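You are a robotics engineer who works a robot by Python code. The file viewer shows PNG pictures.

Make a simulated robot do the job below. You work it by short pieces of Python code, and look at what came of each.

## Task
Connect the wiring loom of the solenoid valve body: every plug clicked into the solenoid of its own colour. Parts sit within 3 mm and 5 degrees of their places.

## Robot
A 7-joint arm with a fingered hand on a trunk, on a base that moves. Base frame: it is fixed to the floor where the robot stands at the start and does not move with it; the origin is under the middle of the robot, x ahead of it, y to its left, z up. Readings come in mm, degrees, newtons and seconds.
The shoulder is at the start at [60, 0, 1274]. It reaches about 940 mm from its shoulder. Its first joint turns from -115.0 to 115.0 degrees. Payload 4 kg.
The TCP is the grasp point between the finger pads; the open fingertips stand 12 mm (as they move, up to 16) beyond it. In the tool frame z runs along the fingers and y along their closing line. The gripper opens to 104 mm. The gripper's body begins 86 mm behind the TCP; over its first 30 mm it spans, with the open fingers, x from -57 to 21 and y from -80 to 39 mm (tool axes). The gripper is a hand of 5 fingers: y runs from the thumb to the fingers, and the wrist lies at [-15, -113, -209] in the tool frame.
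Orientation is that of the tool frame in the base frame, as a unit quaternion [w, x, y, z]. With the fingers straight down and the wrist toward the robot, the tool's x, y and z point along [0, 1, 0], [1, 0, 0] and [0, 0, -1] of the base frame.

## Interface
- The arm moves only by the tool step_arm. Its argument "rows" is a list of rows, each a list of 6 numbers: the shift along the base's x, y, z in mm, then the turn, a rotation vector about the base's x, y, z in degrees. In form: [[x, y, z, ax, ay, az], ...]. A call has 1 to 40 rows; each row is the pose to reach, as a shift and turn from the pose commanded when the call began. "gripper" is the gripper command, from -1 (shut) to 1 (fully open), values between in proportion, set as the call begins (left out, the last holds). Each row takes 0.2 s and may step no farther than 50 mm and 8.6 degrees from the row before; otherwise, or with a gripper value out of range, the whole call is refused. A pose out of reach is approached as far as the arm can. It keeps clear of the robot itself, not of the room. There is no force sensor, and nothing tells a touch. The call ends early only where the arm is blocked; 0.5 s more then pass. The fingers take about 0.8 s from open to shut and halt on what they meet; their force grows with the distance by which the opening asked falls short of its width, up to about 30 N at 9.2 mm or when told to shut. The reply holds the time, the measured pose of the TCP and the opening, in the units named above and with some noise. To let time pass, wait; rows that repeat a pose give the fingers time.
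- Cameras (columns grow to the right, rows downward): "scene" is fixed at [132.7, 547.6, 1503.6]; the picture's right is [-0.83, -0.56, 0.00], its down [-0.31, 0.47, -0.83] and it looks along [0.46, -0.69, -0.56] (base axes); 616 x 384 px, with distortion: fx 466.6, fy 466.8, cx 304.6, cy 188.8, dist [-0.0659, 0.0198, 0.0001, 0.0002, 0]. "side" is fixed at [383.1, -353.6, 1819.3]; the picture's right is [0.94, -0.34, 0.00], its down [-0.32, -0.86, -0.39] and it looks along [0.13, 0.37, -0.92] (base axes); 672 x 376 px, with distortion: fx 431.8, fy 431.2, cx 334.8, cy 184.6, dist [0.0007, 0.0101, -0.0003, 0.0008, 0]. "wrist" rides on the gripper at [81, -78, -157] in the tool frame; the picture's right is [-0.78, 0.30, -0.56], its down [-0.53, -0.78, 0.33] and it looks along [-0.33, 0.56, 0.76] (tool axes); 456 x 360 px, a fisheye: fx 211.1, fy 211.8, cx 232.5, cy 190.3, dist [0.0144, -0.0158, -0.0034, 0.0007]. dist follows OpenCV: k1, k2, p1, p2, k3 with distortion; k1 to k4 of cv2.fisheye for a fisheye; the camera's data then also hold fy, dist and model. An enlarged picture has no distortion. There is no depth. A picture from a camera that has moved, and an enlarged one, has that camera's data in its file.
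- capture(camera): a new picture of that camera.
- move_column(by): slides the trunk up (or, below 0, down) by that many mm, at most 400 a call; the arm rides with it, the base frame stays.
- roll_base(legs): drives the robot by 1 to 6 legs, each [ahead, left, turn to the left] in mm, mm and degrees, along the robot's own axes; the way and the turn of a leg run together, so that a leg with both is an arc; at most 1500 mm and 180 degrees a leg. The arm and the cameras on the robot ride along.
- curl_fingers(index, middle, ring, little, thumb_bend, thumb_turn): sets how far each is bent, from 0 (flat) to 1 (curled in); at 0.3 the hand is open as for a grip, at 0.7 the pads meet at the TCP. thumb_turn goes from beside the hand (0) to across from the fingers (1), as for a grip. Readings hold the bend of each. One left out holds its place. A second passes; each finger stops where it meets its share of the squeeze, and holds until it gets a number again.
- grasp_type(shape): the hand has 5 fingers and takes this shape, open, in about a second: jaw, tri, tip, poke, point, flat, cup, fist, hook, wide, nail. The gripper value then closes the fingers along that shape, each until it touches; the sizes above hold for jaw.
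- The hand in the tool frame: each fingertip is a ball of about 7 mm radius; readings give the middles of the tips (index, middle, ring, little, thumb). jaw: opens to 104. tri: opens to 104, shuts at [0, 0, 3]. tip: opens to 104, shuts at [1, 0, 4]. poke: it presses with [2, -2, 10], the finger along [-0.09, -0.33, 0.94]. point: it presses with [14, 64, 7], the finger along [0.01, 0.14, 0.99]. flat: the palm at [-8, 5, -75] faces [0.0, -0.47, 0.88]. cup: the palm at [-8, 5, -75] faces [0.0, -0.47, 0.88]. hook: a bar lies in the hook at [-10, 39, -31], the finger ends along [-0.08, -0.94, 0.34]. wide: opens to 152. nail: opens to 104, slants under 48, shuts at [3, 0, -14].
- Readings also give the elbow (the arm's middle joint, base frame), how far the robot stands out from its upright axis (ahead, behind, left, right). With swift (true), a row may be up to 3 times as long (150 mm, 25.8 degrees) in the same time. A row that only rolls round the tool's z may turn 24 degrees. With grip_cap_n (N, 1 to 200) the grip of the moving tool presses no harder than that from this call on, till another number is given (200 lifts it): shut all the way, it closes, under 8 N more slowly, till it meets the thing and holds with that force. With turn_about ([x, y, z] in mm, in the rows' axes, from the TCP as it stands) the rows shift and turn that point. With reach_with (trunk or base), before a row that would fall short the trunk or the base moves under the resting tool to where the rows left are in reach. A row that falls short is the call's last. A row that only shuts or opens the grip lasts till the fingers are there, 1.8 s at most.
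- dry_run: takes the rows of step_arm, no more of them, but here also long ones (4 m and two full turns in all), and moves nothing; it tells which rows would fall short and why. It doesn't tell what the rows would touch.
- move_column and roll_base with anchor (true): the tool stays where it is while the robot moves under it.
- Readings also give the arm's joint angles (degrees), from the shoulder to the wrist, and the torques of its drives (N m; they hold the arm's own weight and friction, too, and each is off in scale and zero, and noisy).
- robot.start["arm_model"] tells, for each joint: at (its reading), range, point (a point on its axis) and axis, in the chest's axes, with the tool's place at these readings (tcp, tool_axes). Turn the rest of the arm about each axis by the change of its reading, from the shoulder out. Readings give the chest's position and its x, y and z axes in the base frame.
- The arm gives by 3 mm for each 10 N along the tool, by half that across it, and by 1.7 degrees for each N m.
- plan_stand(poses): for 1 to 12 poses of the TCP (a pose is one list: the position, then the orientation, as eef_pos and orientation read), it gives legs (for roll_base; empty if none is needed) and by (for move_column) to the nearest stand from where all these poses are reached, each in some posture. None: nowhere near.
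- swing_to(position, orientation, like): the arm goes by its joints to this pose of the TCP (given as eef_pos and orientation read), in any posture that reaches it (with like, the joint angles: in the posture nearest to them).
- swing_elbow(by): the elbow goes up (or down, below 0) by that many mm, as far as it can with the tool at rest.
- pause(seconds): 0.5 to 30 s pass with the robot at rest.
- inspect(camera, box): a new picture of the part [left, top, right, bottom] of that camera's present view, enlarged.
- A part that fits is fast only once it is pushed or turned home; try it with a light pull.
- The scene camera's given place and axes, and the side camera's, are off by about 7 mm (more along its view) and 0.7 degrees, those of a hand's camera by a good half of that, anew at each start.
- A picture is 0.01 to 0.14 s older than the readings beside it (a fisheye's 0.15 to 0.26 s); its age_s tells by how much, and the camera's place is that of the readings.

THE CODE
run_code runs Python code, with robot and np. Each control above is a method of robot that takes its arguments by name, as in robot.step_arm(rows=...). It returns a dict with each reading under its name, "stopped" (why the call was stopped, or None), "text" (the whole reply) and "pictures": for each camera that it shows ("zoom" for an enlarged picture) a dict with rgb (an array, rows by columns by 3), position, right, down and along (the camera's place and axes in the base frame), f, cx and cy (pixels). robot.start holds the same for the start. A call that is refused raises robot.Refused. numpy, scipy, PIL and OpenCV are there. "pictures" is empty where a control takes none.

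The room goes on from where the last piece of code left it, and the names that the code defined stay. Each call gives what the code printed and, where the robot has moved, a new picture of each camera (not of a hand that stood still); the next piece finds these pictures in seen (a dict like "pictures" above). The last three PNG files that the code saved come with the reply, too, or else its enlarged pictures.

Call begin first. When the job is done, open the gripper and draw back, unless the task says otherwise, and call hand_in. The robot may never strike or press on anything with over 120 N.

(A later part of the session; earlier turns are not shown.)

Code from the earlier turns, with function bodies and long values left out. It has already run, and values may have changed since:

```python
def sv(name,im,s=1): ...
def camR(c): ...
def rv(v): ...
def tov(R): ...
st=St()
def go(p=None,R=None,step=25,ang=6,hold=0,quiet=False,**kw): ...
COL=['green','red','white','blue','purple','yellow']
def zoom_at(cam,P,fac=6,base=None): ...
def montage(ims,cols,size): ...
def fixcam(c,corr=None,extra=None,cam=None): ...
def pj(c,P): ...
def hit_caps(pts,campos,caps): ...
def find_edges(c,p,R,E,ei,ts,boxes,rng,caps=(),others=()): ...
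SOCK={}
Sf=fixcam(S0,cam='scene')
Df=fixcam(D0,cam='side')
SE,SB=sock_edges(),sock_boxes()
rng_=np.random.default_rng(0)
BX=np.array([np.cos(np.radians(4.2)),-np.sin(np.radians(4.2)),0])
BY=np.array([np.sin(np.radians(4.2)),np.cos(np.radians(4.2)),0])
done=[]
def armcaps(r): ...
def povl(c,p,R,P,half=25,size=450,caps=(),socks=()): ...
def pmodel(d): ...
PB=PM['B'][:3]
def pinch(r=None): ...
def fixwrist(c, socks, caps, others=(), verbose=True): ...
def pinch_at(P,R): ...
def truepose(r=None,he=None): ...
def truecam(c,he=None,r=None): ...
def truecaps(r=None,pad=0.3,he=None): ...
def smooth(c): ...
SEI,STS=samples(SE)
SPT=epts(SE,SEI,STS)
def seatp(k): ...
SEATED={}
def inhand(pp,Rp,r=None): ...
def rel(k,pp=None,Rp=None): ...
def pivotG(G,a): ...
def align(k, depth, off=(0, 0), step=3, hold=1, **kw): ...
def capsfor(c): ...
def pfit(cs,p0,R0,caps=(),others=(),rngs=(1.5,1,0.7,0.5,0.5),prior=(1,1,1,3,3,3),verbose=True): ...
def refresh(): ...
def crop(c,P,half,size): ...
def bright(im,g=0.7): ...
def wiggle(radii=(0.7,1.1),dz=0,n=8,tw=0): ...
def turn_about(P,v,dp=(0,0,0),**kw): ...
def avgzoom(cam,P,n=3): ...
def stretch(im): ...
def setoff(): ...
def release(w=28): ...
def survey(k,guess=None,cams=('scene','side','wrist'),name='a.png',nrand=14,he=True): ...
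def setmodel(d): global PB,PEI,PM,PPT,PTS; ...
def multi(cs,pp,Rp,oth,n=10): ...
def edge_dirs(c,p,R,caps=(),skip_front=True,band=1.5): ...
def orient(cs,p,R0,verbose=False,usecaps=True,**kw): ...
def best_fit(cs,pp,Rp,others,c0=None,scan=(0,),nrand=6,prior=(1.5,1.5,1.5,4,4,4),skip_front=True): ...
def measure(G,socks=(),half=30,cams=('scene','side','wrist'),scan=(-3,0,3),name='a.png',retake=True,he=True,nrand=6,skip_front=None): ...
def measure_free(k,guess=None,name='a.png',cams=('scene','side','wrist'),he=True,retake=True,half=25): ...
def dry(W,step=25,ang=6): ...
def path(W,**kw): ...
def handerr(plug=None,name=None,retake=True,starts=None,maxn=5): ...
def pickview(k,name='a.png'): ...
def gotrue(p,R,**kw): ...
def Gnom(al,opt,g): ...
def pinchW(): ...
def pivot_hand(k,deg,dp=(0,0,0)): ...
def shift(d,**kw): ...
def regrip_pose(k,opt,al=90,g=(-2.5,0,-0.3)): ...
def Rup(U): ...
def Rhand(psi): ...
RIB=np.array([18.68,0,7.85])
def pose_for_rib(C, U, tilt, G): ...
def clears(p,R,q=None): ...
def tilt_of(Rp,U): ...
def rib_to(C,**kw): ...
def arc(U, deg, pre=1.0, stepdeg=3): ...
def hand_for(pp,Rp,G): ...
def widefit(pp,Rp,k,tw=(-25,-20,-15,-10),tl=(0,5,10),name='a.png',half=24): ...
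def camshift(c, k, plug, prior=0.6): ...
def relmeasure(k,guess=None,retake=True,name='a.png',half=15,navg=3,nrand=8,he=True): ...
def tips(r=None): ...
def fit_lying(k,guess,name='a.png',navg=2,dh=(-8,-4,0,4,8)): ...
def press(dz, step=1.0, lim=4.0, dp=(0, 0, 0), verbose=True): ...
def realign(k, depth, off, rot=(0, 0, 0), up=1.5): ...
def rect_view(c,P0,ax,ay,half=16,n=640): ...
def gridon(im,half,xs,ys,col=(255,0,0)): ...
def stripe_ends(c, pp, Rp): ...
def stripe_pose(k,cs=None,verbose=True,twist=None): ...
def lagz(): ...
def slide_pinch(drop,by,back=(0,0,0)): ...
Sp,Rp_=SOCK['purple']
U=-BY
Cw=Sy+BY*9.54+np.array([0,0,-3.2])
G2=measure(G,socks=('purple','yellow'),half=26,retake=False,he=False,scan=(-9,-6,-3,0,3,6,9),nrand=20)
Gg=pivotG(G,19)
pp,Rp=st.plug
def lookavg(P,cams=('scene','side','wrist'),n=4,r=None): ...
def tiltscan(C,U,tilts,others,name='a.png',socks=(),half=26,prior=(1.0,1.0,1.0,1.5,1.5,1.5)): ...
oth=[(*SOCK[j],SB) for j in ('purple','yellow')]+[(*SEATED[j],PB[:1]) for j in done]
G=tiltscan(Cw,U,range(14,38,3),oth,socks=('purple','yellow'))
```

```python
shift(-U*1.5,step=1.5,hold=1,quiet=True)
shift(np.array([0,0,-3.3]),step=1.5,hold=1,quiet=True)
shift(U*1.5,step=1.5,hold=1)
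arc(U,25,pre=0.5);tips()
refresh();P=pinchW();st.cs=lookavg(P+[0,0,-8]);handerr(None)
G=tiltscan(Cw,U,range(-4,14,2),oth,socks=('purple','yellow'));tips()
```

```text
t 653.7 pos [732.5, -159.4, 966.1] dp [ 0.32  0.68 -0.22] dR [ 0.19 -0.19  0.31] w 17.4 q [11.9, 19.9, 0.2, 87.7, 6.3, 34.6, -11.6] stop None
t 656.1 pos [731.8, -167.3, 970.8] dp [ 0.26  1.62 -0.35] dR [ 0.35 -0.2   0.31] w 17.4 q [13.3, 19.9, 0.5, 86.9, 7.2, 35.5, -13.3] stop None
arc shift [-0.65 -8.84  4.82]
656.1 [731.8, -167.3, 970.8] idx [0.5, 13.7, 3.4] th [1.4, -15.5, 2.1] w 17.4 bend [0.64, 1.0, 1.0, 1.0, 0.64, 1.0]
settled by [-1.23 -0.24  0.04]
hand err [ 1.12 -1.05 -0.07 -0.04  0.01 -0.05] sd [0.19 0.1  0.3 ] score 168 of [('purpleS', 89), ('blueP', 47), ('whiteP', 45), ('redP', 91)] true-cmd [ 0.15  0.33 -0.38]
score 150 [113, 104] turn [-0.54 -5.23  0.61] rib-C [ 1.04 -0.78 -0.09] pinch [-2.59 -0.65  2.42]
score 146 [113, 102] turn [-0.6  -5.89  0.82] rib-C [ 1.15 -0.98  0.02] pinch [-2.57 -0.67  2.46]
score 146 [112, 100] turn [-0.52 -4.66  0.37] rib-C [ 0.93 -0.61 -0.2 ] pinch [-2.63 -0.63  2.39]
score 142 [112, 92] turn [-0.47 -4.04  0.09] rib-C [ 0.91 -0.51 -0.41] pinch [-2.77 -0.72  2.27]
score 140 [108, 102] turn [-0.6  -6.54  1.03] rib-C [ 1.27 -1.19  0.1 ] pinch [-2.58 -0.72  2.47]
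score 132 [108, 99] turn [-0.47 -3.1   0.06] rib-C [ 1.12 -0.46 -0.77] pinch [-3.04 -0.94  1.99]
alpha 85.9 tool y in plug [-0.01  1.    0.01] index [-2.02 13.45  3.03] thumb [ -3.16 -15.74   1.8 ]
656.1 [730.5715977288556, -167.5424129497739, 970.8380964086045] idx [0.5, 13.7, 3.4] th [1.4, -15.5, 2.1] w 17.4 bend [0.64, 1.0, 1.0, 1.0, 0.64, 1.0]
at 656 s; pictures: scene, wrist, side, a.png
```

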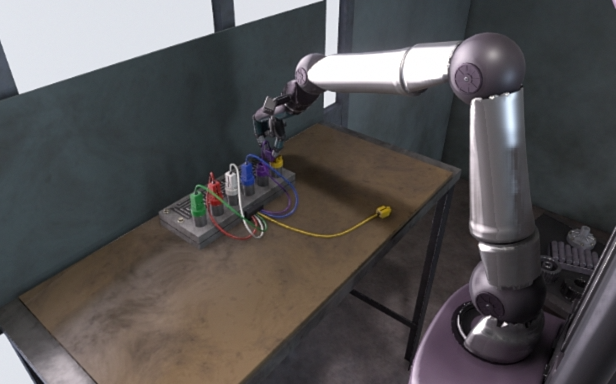

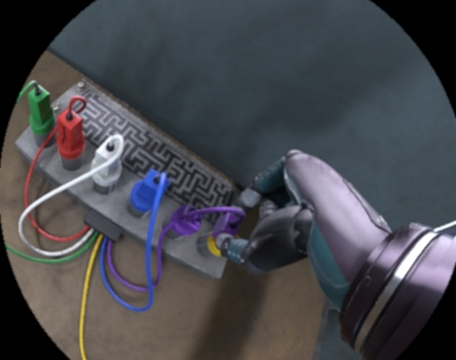

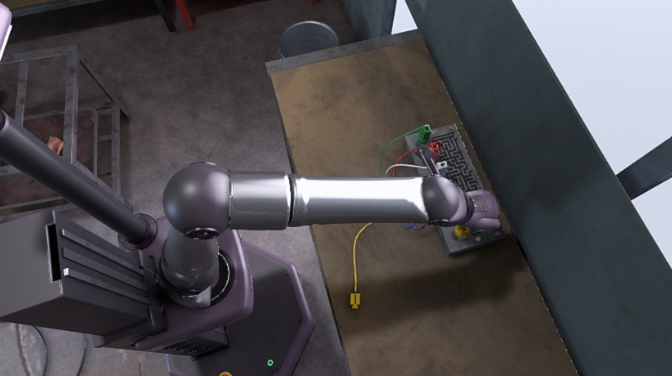

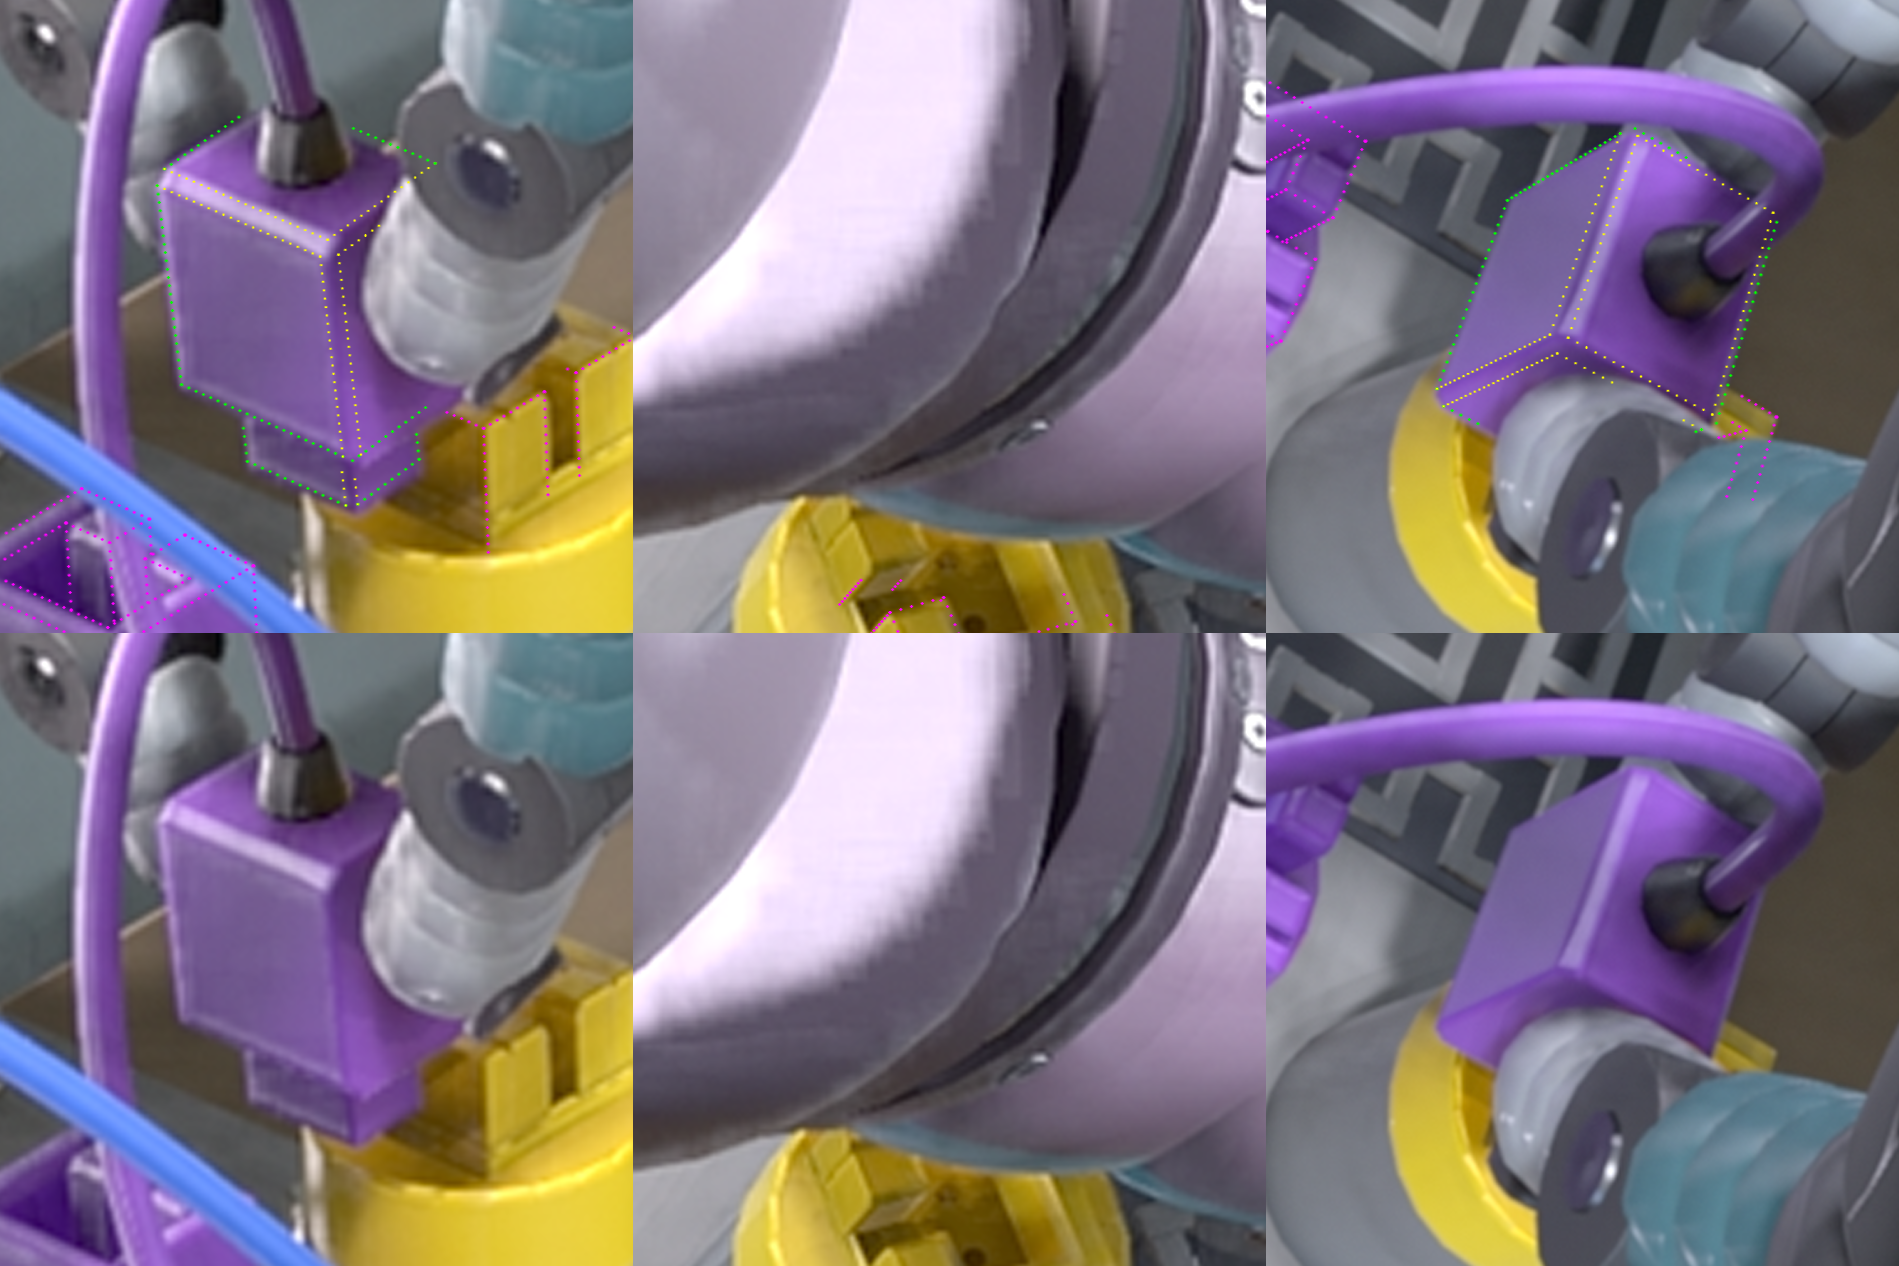

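```python
arc(U,5,pre=0.3)
pivot_hand('purple',3,U*0.2)
go(gripper=-1,grip_cap_n=11,hold=3,quiet=True);tips()
go(st.p-U*5,step=1.5,hold=1,quiet=True)
go(st.p+[0,0,11],step=3,hold=2)
refresh();P=pinchW();st.cs=lookavg(P+[0,0,-8]);handerr(None)
G=tiltscan(Cw,U,range(0,18,2),oth,socks=('purple','yellow'));tips()
```

```text
t 657.0 pos [731.1, -169.0, 970.6] dp [-0.28  2.04 -1.11] dR [ 0.35 -0.2   0.31] w 17.4 q [13.6, 19.8, 0.5, 86.8, 7.4, 35.6, -13.6] stop None
arc shift [-0.16 -2.12  0.56]
t 657.9 pos [731.5, -170.2, 972.5] dp [0.13 0.9  0.75] dR [ 0.36 -0.04  0.29] w 16.1 q [10.9, 19.7, -1.3, 86.8, 3.2, 35.3, -10.9] stop None
658.8 [731.6, -170.1, 972.5] idx [0.5, 13.7, 3.4] th [1.0, -15.1, 3.3] w 16.1 bend [0.65, 1.0, 1.0, 1.0, 0.64, 1.0]
t 661.2 pos [730.8, -166.7, 982.2] dp [-0.94 -0.59 -0.55] dR [ 0.19 -0.04  0.2 ] w 14.5 q [10.0, 19.1, -1.6, 85.8, 2.5, 36.8, -9.8] stop None
settled by [0.67 0.11 2.07]
hand err [ 0.27 -0.17 -2.48 -0.04 -0.   -0.01] sd [0.19 0.12 0.28] score 155 of [('purpleS', 84), ('blueP', 40), ('whiteP', 36), ('redP', 71)] true-cmd [ 0.   -0.65 -0.96]
score 116 [104, 11, 77] turn [-1.44 -3.01  0.69] rib-C [ 0.93 -0.11  9.59] pinch [-3.65 -0.38  2.06]
score 113 [97, 14, 54] turn [ -0.65 -10.76   0.73] rib-C [ 1.02 -2.65 10.83] pinch [-3.48 -0.54  2.4 ]
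score 110 [103, 11, 74] turn [-1.4  -2.38  0.48] rib-C [ 0.89 -0.04  9.41] pinch [-3.76 -0.43  1.89]
score 108 [110, 13, 59] turn [-1.35 -3.66  0.8 ] rib-C [ 0.82 -0.28  9.93] pinch [-3.38 -0.24  2.13]
score 106 [103, 17, 41] turn [-1.17  0.19  0.13] rib-C [ 0.51 -0.06 10.  ] pinch [-2.88 -0.2   0.88]
score 106 [73, 31, 50] turn [ -1.09 -16.56   1.08] rib-C [ 1.36 -4.97 12.12] pinch [-3.36 -0.67  2.07]
alpha 91.3 tool y in plug [-0.    1.    0.03] index [-3.12 13.64  1.51] thumb [ -4.17 -15.4    2.59]
661.2 [731.4743986301088, -166.5885586892147, 984.2727253133214] idx [0.5, 13.7, 3.4] th [-1.4, -15.3, 2.3] w 14.5 bend [0.64, 1.0, 1.0, 1.0, 0.65, 1.0]
at 661 s; pictures: scene, wrist, side, a.png
```

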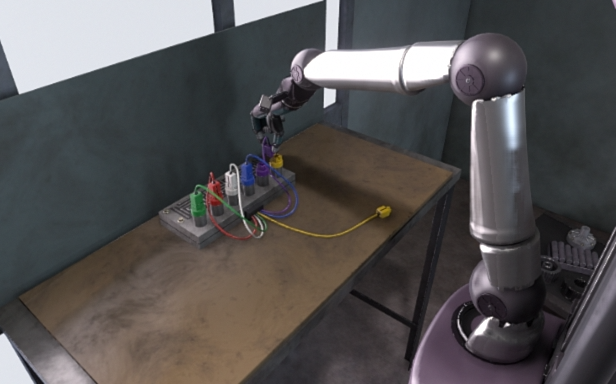

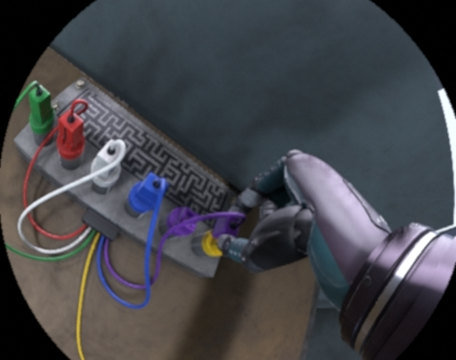

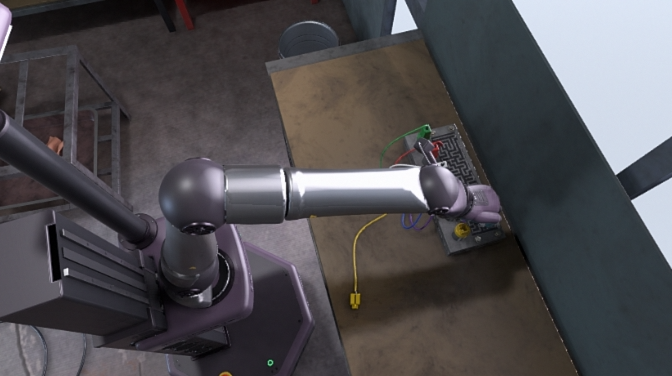

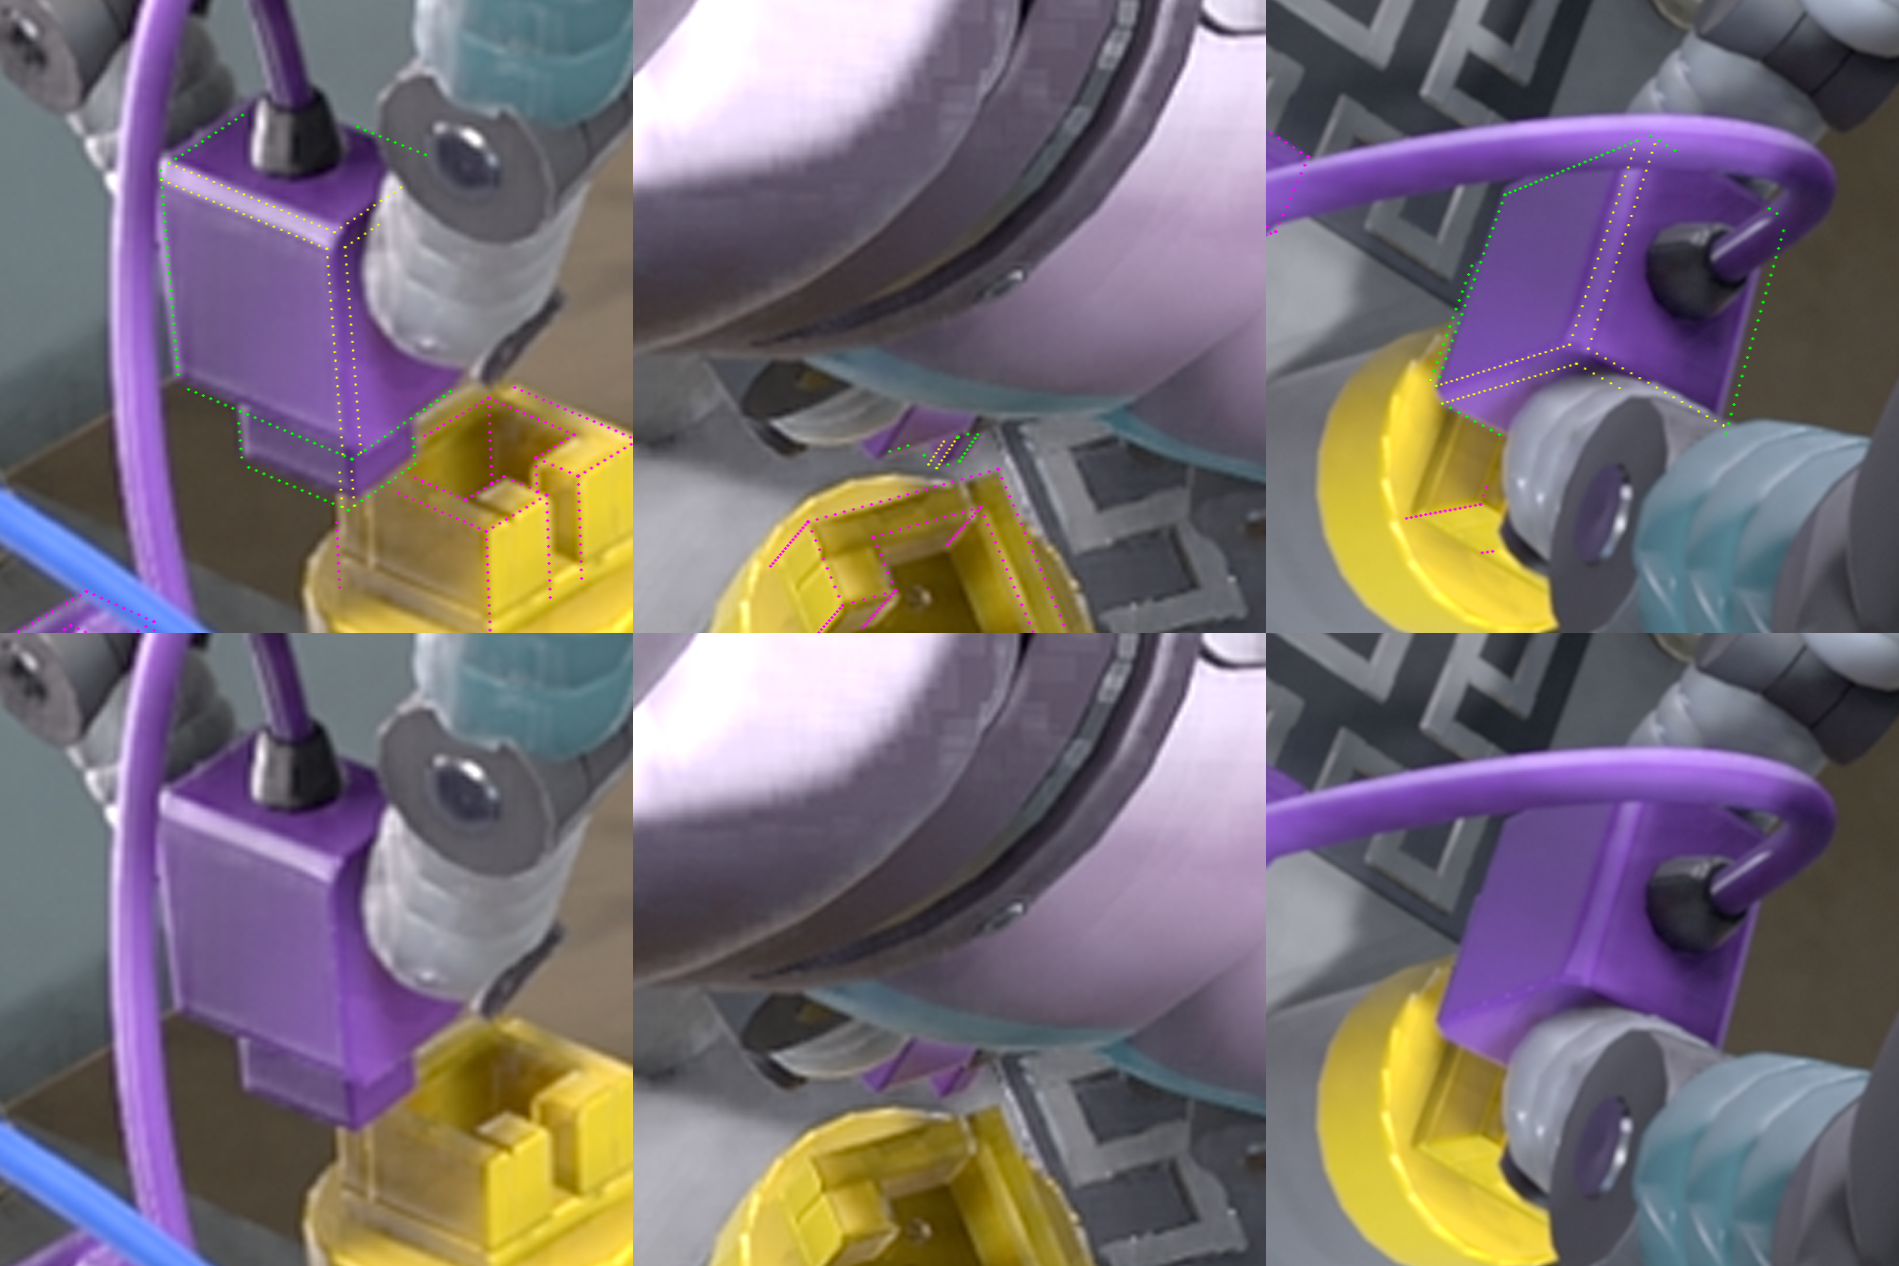

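```python
def multifit(pp,Rp,others,n=24,ps=1.2,rs=3,name='a.png',socks=(),half=26,prior=(2,2,2,3,3,3),ref=None):
    cs=[truecam(c) for c in st.cs];res=[];P=pinchW()
    for i in range(n):
        Q=rv(Rp@(rng_.normal(size=3)*[rs*0.4,rs,rs*0.4])) if i else np.eye(3)
        res.append(pfit(cs,P+Q@(pp-P)+(rng_.normal(size=3)*ps if i else 0),Q@Rp,(),others,(1.4,0.9,0.6,0.5),prior))
    for i in range(n//2):
        b=max(res,key=lambda o:o[2]);res.append(pfit(cs,b[0]+rng_.normal(size=3)*0.5,rv(rng_.normal(size=3)*1.2)@b[1],(),others,(0.9,0.6,0.5),prior))
    res.sort(key=lambda o:-o[2]);S,Rs=SOCK[socks[0]]
    for o in res[:5]: print('score %.0f'%o[2],o[4],'turn',tov(Rs.T@o[1]),'tip',Rs.T@(o[0]+o[1]@[18.8,0,0]-S),'pinch',o[1].T@(P-o[0]))
    pp,Rp=res[0][:2];st.plug=(pp,Rp);m=1900//max(2,len(cs))
    try:
        R2,sd,rms=orient(cs,pp,Rp,skip_front=False);print('dir fit',tov(Rs.T@R2),sd)
    except Exception as e: print(e)
    sv(name,montage([povl(c,pp,Rp,pp+Rp@[6,0,0],half,m,capsfor(c),socks) for c in cs]+[crop(c,pp+Rp@[6,0,0],half,m) for c in cs],len(cs),m))
    return inhand(pp,Rp)
G=multifit(st.plug[0]+[0,0,0.8],rv(-Rp_[:,1]*3)@st.plug[1],oth,socks=('purple','yellow'))
```

```text
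score 150 [101, 8, 97] turn [-2.77 -8.42  1.82] tip [-7.42  0.63 30.07] pinch [-1.86 -0.    3.65]
score 150 [104, 7, 92] turn [-2.58 -9.8   2.46] tip [-7.56  0.67 30.17] pinch [-1.64  0.19  4.02]
score 149 [103, 7, 92] turn [-2.84 -9.96  2.67] tip [-7.62  0.69 30.18] pinch [-1.57  0.23  4.06]
score 148 [97, 9, 93] turn [-2.38 -9.88  1.6 ] tip [-7.55  0.54 30.2 ] pinch [-1.65  0.01  4.02]
score 147 [102, 9, 95] turn [-3.1  -8.22  2.07] tip [-7.25  0.71 30.07] pinch [-2.04  0.01  3.59]
dir fit [-1.73 -3.2  -0.18] [1.44 2.29 2.15]
alpha 85.9 tool y in plug [0.02 1.   0.05] index [-1.1  14.02  3.39] thumb [ -2.63 -15.02   3.86]
at 661 s; pictures: a.png
```

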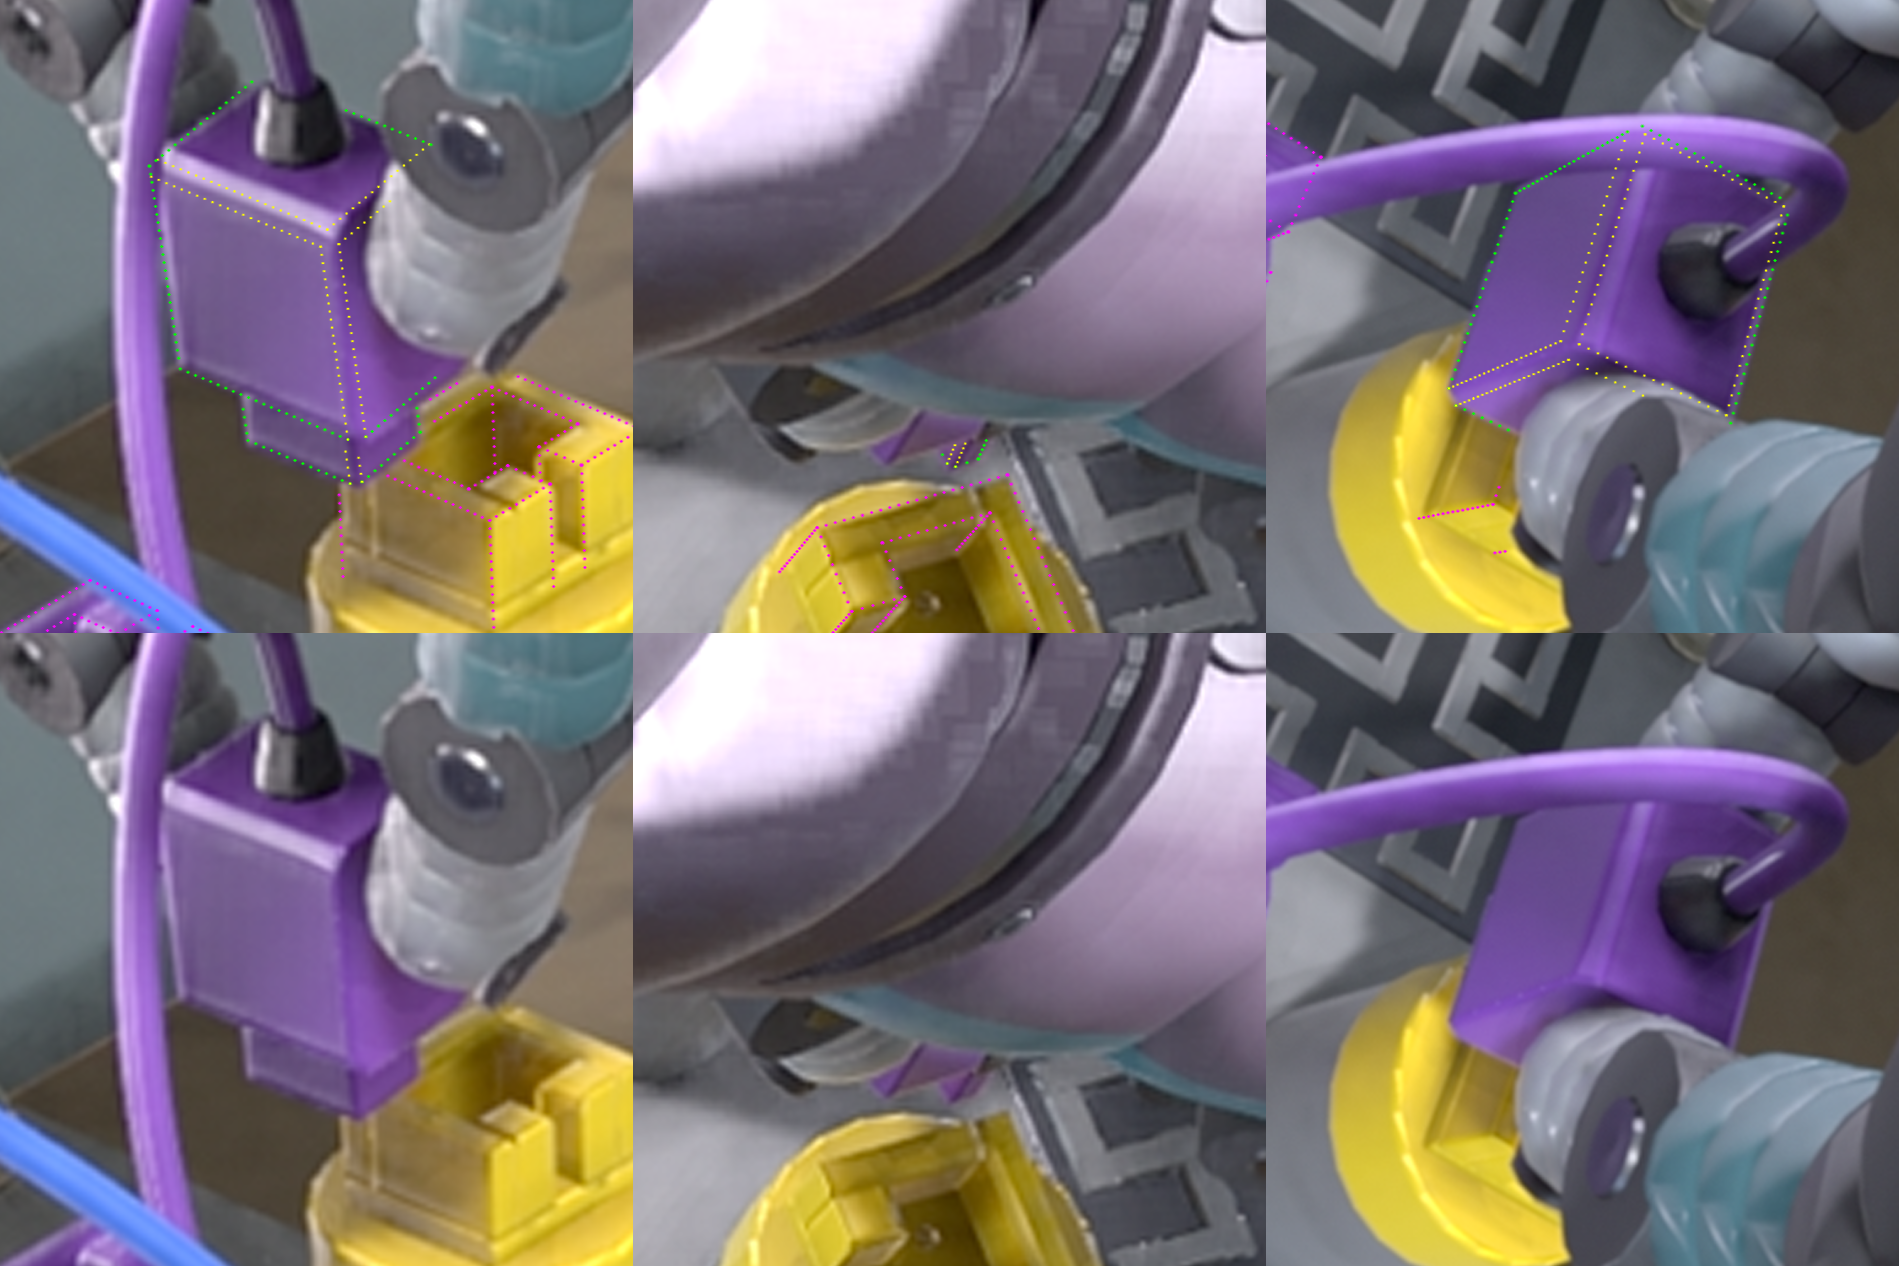

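```python
S,Rs=SOCK['purple']
Rp=Rs@rv([-1.8,-4.5,0.8]);st.plug=(S+Rs@[-7.0,0.6,29.9]-Rp@[18.8,0,0],Rp);G=inhand(*st.plug)
align('purple',-7,step=5,hold=2)
refresh();P=pinchW();st.cs=lookavg(P+[0,0,-12]);handerr(st.plug)
G=multifit(*st.plug,oth,socks=('purple',),half=26,ps=0.8,rs=2)
c=avgzoom('scene',np.array([700,-130,950.]),1)
```

```text
alpha 89.8 tool y in plug [-0.    1.    0.04] index [-1.92 13.74  1.97] thumb [ -2.99 -15.31   2.84]
move [ 1.71 27.96 -0.08] [ 4.55  0.48 -1.8 ]
t 662.9 pos [733.5, -136.3, 981.7] dp [ 0.05  1.86 -0.97] dR [ 0.14 -0.04  0.06] w 15.2 q [8.3, 19.2, -1.3, 85.6, 3.9, 38.2, -5.2] stop None
settled by [-0.83 -0.1   0.51]
hand err [ 0.52 -3.63 -0.17  0.02  0.01 -0.15] sd [0.26 0.12 0.42] score 146 of [('blueP', 48), ('whiteP', 41), ('redP', 77), ('greenP', 63)] true-cmd [-0.25 -1.88 -0.63]
score 116 [93, 75] turn [ 3.15 -1.65  0.54] tip [-5.61  0.78  1.06] pinch [-3.97 -0.17  2.35]
score 115 [90, 73] turn [ 3.43 -1.73  0.71] tip [-5.42  0.86  1.22] pinch [-4.16 -0.18  2.24]
score 115 [89, 74] turn [ 3.38 -2.07  0.41] tip [-5.46  0.56  1.29] pinch [-4.11 -0.    2.29]
score 115 [90, 75] turn [ 2.32 -2.04  0.32] tip [-5.75  0.56  1.11] pinch [-3.82 -0.06  2.44]
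score 115 [89, 74] turn [ 3.7  -1.9   0.14] tip [-5.39  0.58  1.29] pinch [-4.18 -0.12  2.23]
dir fit [ 2.65  2.1  -1.07] [1.33 2.31 2.29]
alpha 88.1 tool y in plug [ 0.01  1.   -0.02] index [-3.47 13.13  2.13] thumb [ -4.49 -14.46   2.59]
at 663 s; pictures: scene, wrist, side, a.png
```

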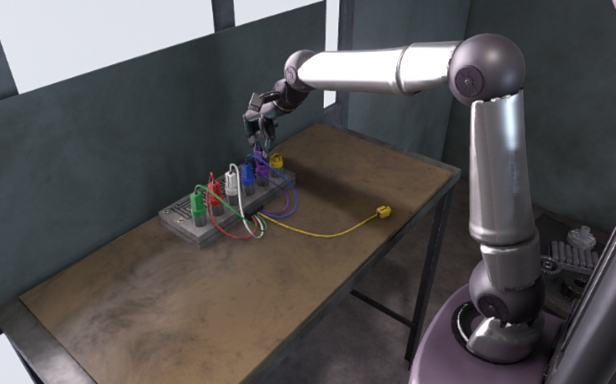

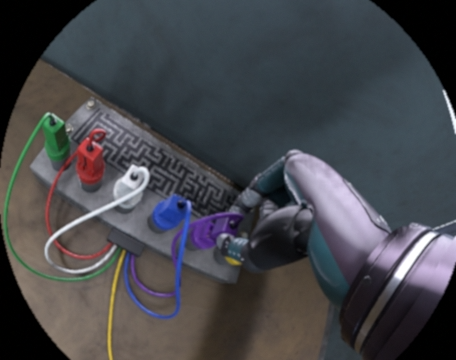

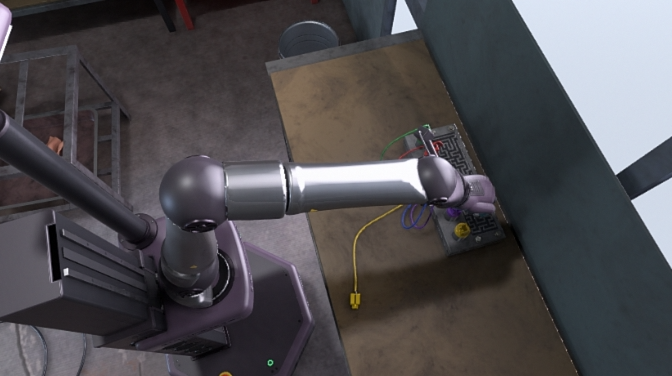

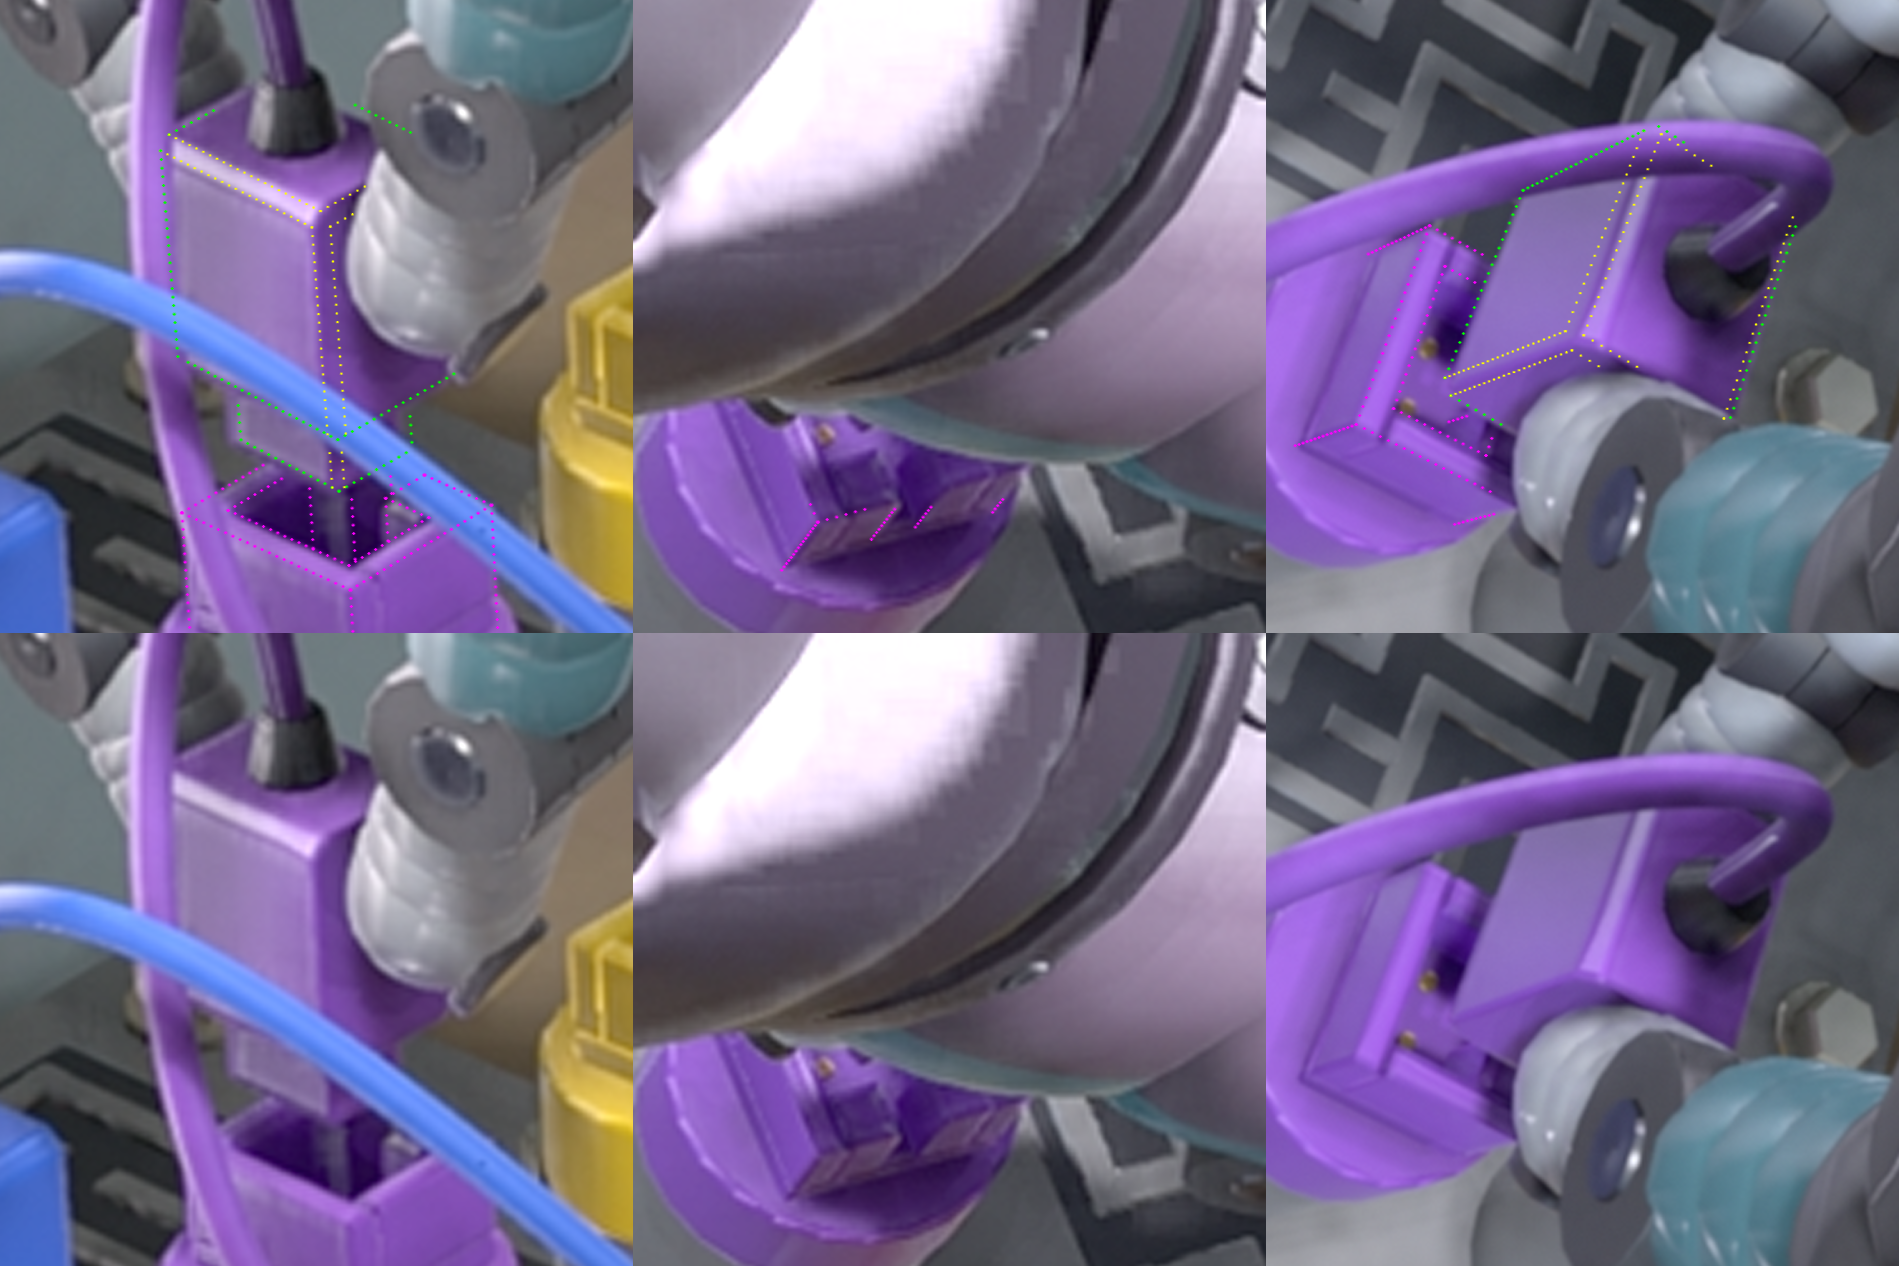

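```python
PC=S+np.array([0,0,14.])
cs=[truecam(c) for c in st.cs if c['cam']!='side']
sv('a.png',montage([crop(c,PC,26,950) for c in cs],2,950))
```

```text
at 663 s; pictures: a.png
```

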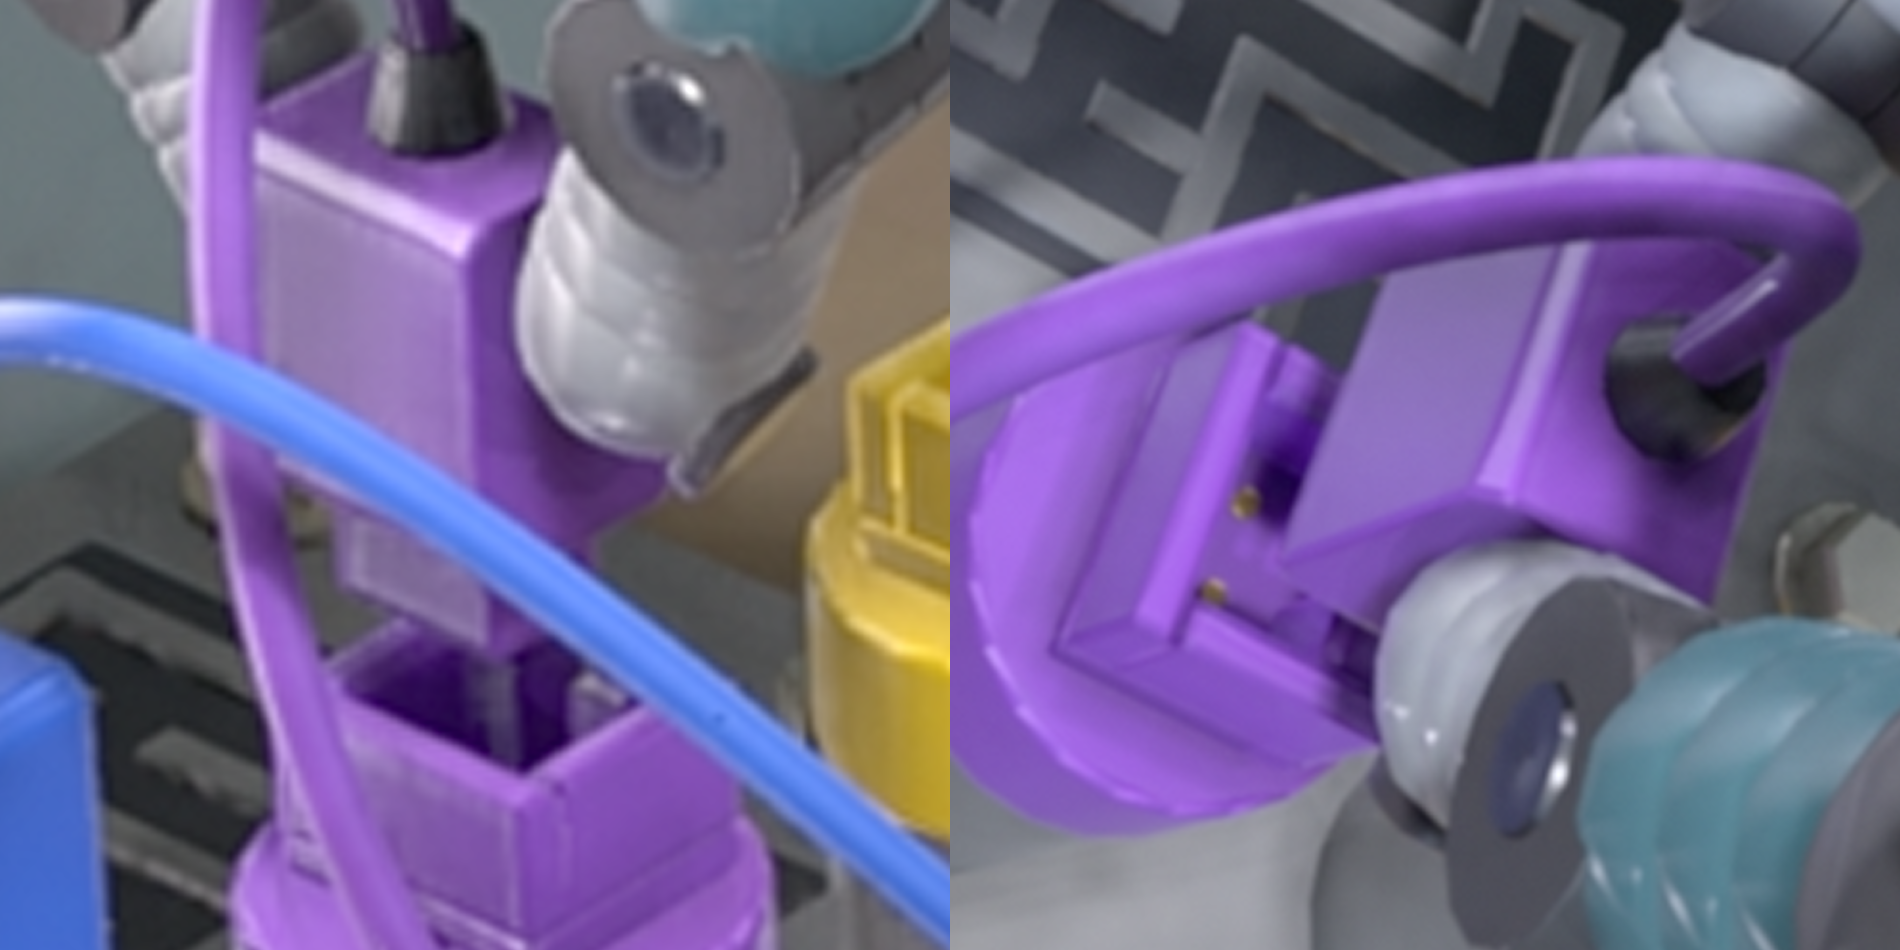

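```python
MASK={}
def cropray(c,P,half,size,uv):
    sc=c['f']/((np.array(P)-c['position'])@c['along']);uv0=pj(c,P)[0];k=size/(2*half*sc)
    q=(np.array(uv,float)-size/2)/k+uv0
    return pxray(c,q),1/k/c['f']
def pxray(c,q):
    d=np.c_[(q[:,0]-c['cx'])/c['f'],(q[:,1]-c['cy'])/c['f'],np.ones(len(q))]@camR(c);d/=np.linalg.norm(d,axis=1)[:,None]
    return d@truepose()[1] if c['cam']=='wrist' else d
def addmask(c,P,half,size,poly,wpx):
    poly=np.array(poly,float);pts=np.concatenate([np.linspace(a,b,int(np.linalg.norm(b-a)/6)+2) for a,b in zip(poly[:-1],poly[1:])])
    d,a=cropray(c,P,half,size,pts);MASK.setdefault(c['cam'],[]).append((d,a*wpx))
if 'find_edges0' not in globals(): find_edges0=find_edges
def find_edges(c,*a,**kw):
    m=find_edges0(c,*a,**kw)
    if m is not None and MASK.get(c['cam']):
        d=pxray(c,m['tgt'])
        for D,rad in MASK[c['cam']]:
            m['w']=m['w']*((d@D.T).max(1)<np.cos(rad))
    return m
def sockshift(c,k,others=()):
    c=dict(c);tot=np.zeros(2)
    for rng in (1.3,0.8,0.5,0.5):
        m=find_edges(c,*SOCK[k],SE,SEI,STS,SB,rng,capsfor(c),others)
        if m is None or m['w'].sum()<8: break
        P=SOCK[k][0]+SPT[m['idx']]@SOCK[k][1].T;x=np.zeros(2)
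        for it in range(4):
            r=((pj(c,P)+x*m['sc']-m['tgt'])*m['nv']).sum(1)/m['sc'];w=m['w']/(1+(r/(0.45*rng))**2)
            x=x-np.linalg.solve(m['nv'].T@(m['nv']*w[:,None])+np.eye(2)*1.0,m['nv'].T@(w*r))
        c['cx']=c['cx']+x[0]*m['sc'];c['cy']=c['cy']+x[1]*m['sc'];tot+=x
    print(c['cam'],'shift',tot,'n',None if m is None else int(m['w'].sum()));return c
sc0,wr0=cs
addmask(sc0,PC,26,950,[(228,-60),(222,200),(235,450),(275,620),(330,780),(390,950)],52)
addmask(sc0,PC,26,950,[(-50,330),(60,330),(200,378),(400,492),(600,640),(800,800),(950,930)],56)
addmask(wr0,PC,26,950,[(-50,400),(150,310),(350,245),(550,205),(750,195),(850,215),(870,270),(820,325),(750,370)],56)
addmask(wr0,PC,26,950,[(735,385),(736,386)],90)
addmask(sc0,PC,26,950,[(432,-40),(435,110)],75)
def relfit(k,guess,half=24,n=20,ps=0.8,rs=2,retake=True):
    if retake:
        refresh();st.cs=lookavg(SOCK[k][0]+[0,0,12]);handerr(guess)
    oth=[(*SOCK[j],SB) for j in COL if j not in done]+[(*SEATED[j],PB[:1]) for j in done]
    raw=st.cs;new=[]
    for c in raw:
        cc=sockshift(truecam(c),k,[(*guess,PB)]);c2=dict(c);c2['cx'],c2['cy']=cc['cx'],cc['cy'];new.append(c2)
    st.cs=new
    try: G=multifit(*guess,oth,n=n,ps=ps,rs=rs,socks=(k,),half=half)
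    finally: st.cs=raw
    return G
Rp=Rs@rv([0,0,0]);G=relfit('purple',(S+Rs@[-6.3,0.5,0.3]-Rp@[18.8,0,0],Rp),retake=False)
```

```text
scene shift [-0.3   0.02] n 73
side shift [-0.07  0.19] n 19
wrist shift [-0.02  0.16] n 51
score 75 [51, 55] turn [ 1.54 -1.46  0.56] tip [-5.91  0.7   0.88] pinch [-3.68 -0.14  2.44]
score 75 [53, 52] turn [ 0.49 -1.44  1.03] tip [-6.16  0.86  0.59] pinch [-3.43 -0.15  2.71]
score 75 [55, 53] turn [ 1.15 -1.58  1.64] tip [-6.    1.12  0.86] pinch [-3.59 -0.15  2.51]
score 74 [49, 55] turn [ 2.32 -1.46  0.48] tip [-5.61  0.71  1.12] pinch [-3.98 -0.16  2.22]
score 74 [49, 54] turn [ 1.98 -1.63  0.76] tip [-5.83  0.76  1.01] pinch [-3.76 -0.1   2.38]
dir fit [ 2.65  1.83 -1.06] [1.31 2.32 2.28]
alpha 88.3 tool y in plug [0.01 1.   0.01] index [-3.16 13.16  2.59] thumb [ -4.2  -14.43   2.28]
at 663 s; pictures: a.png
```

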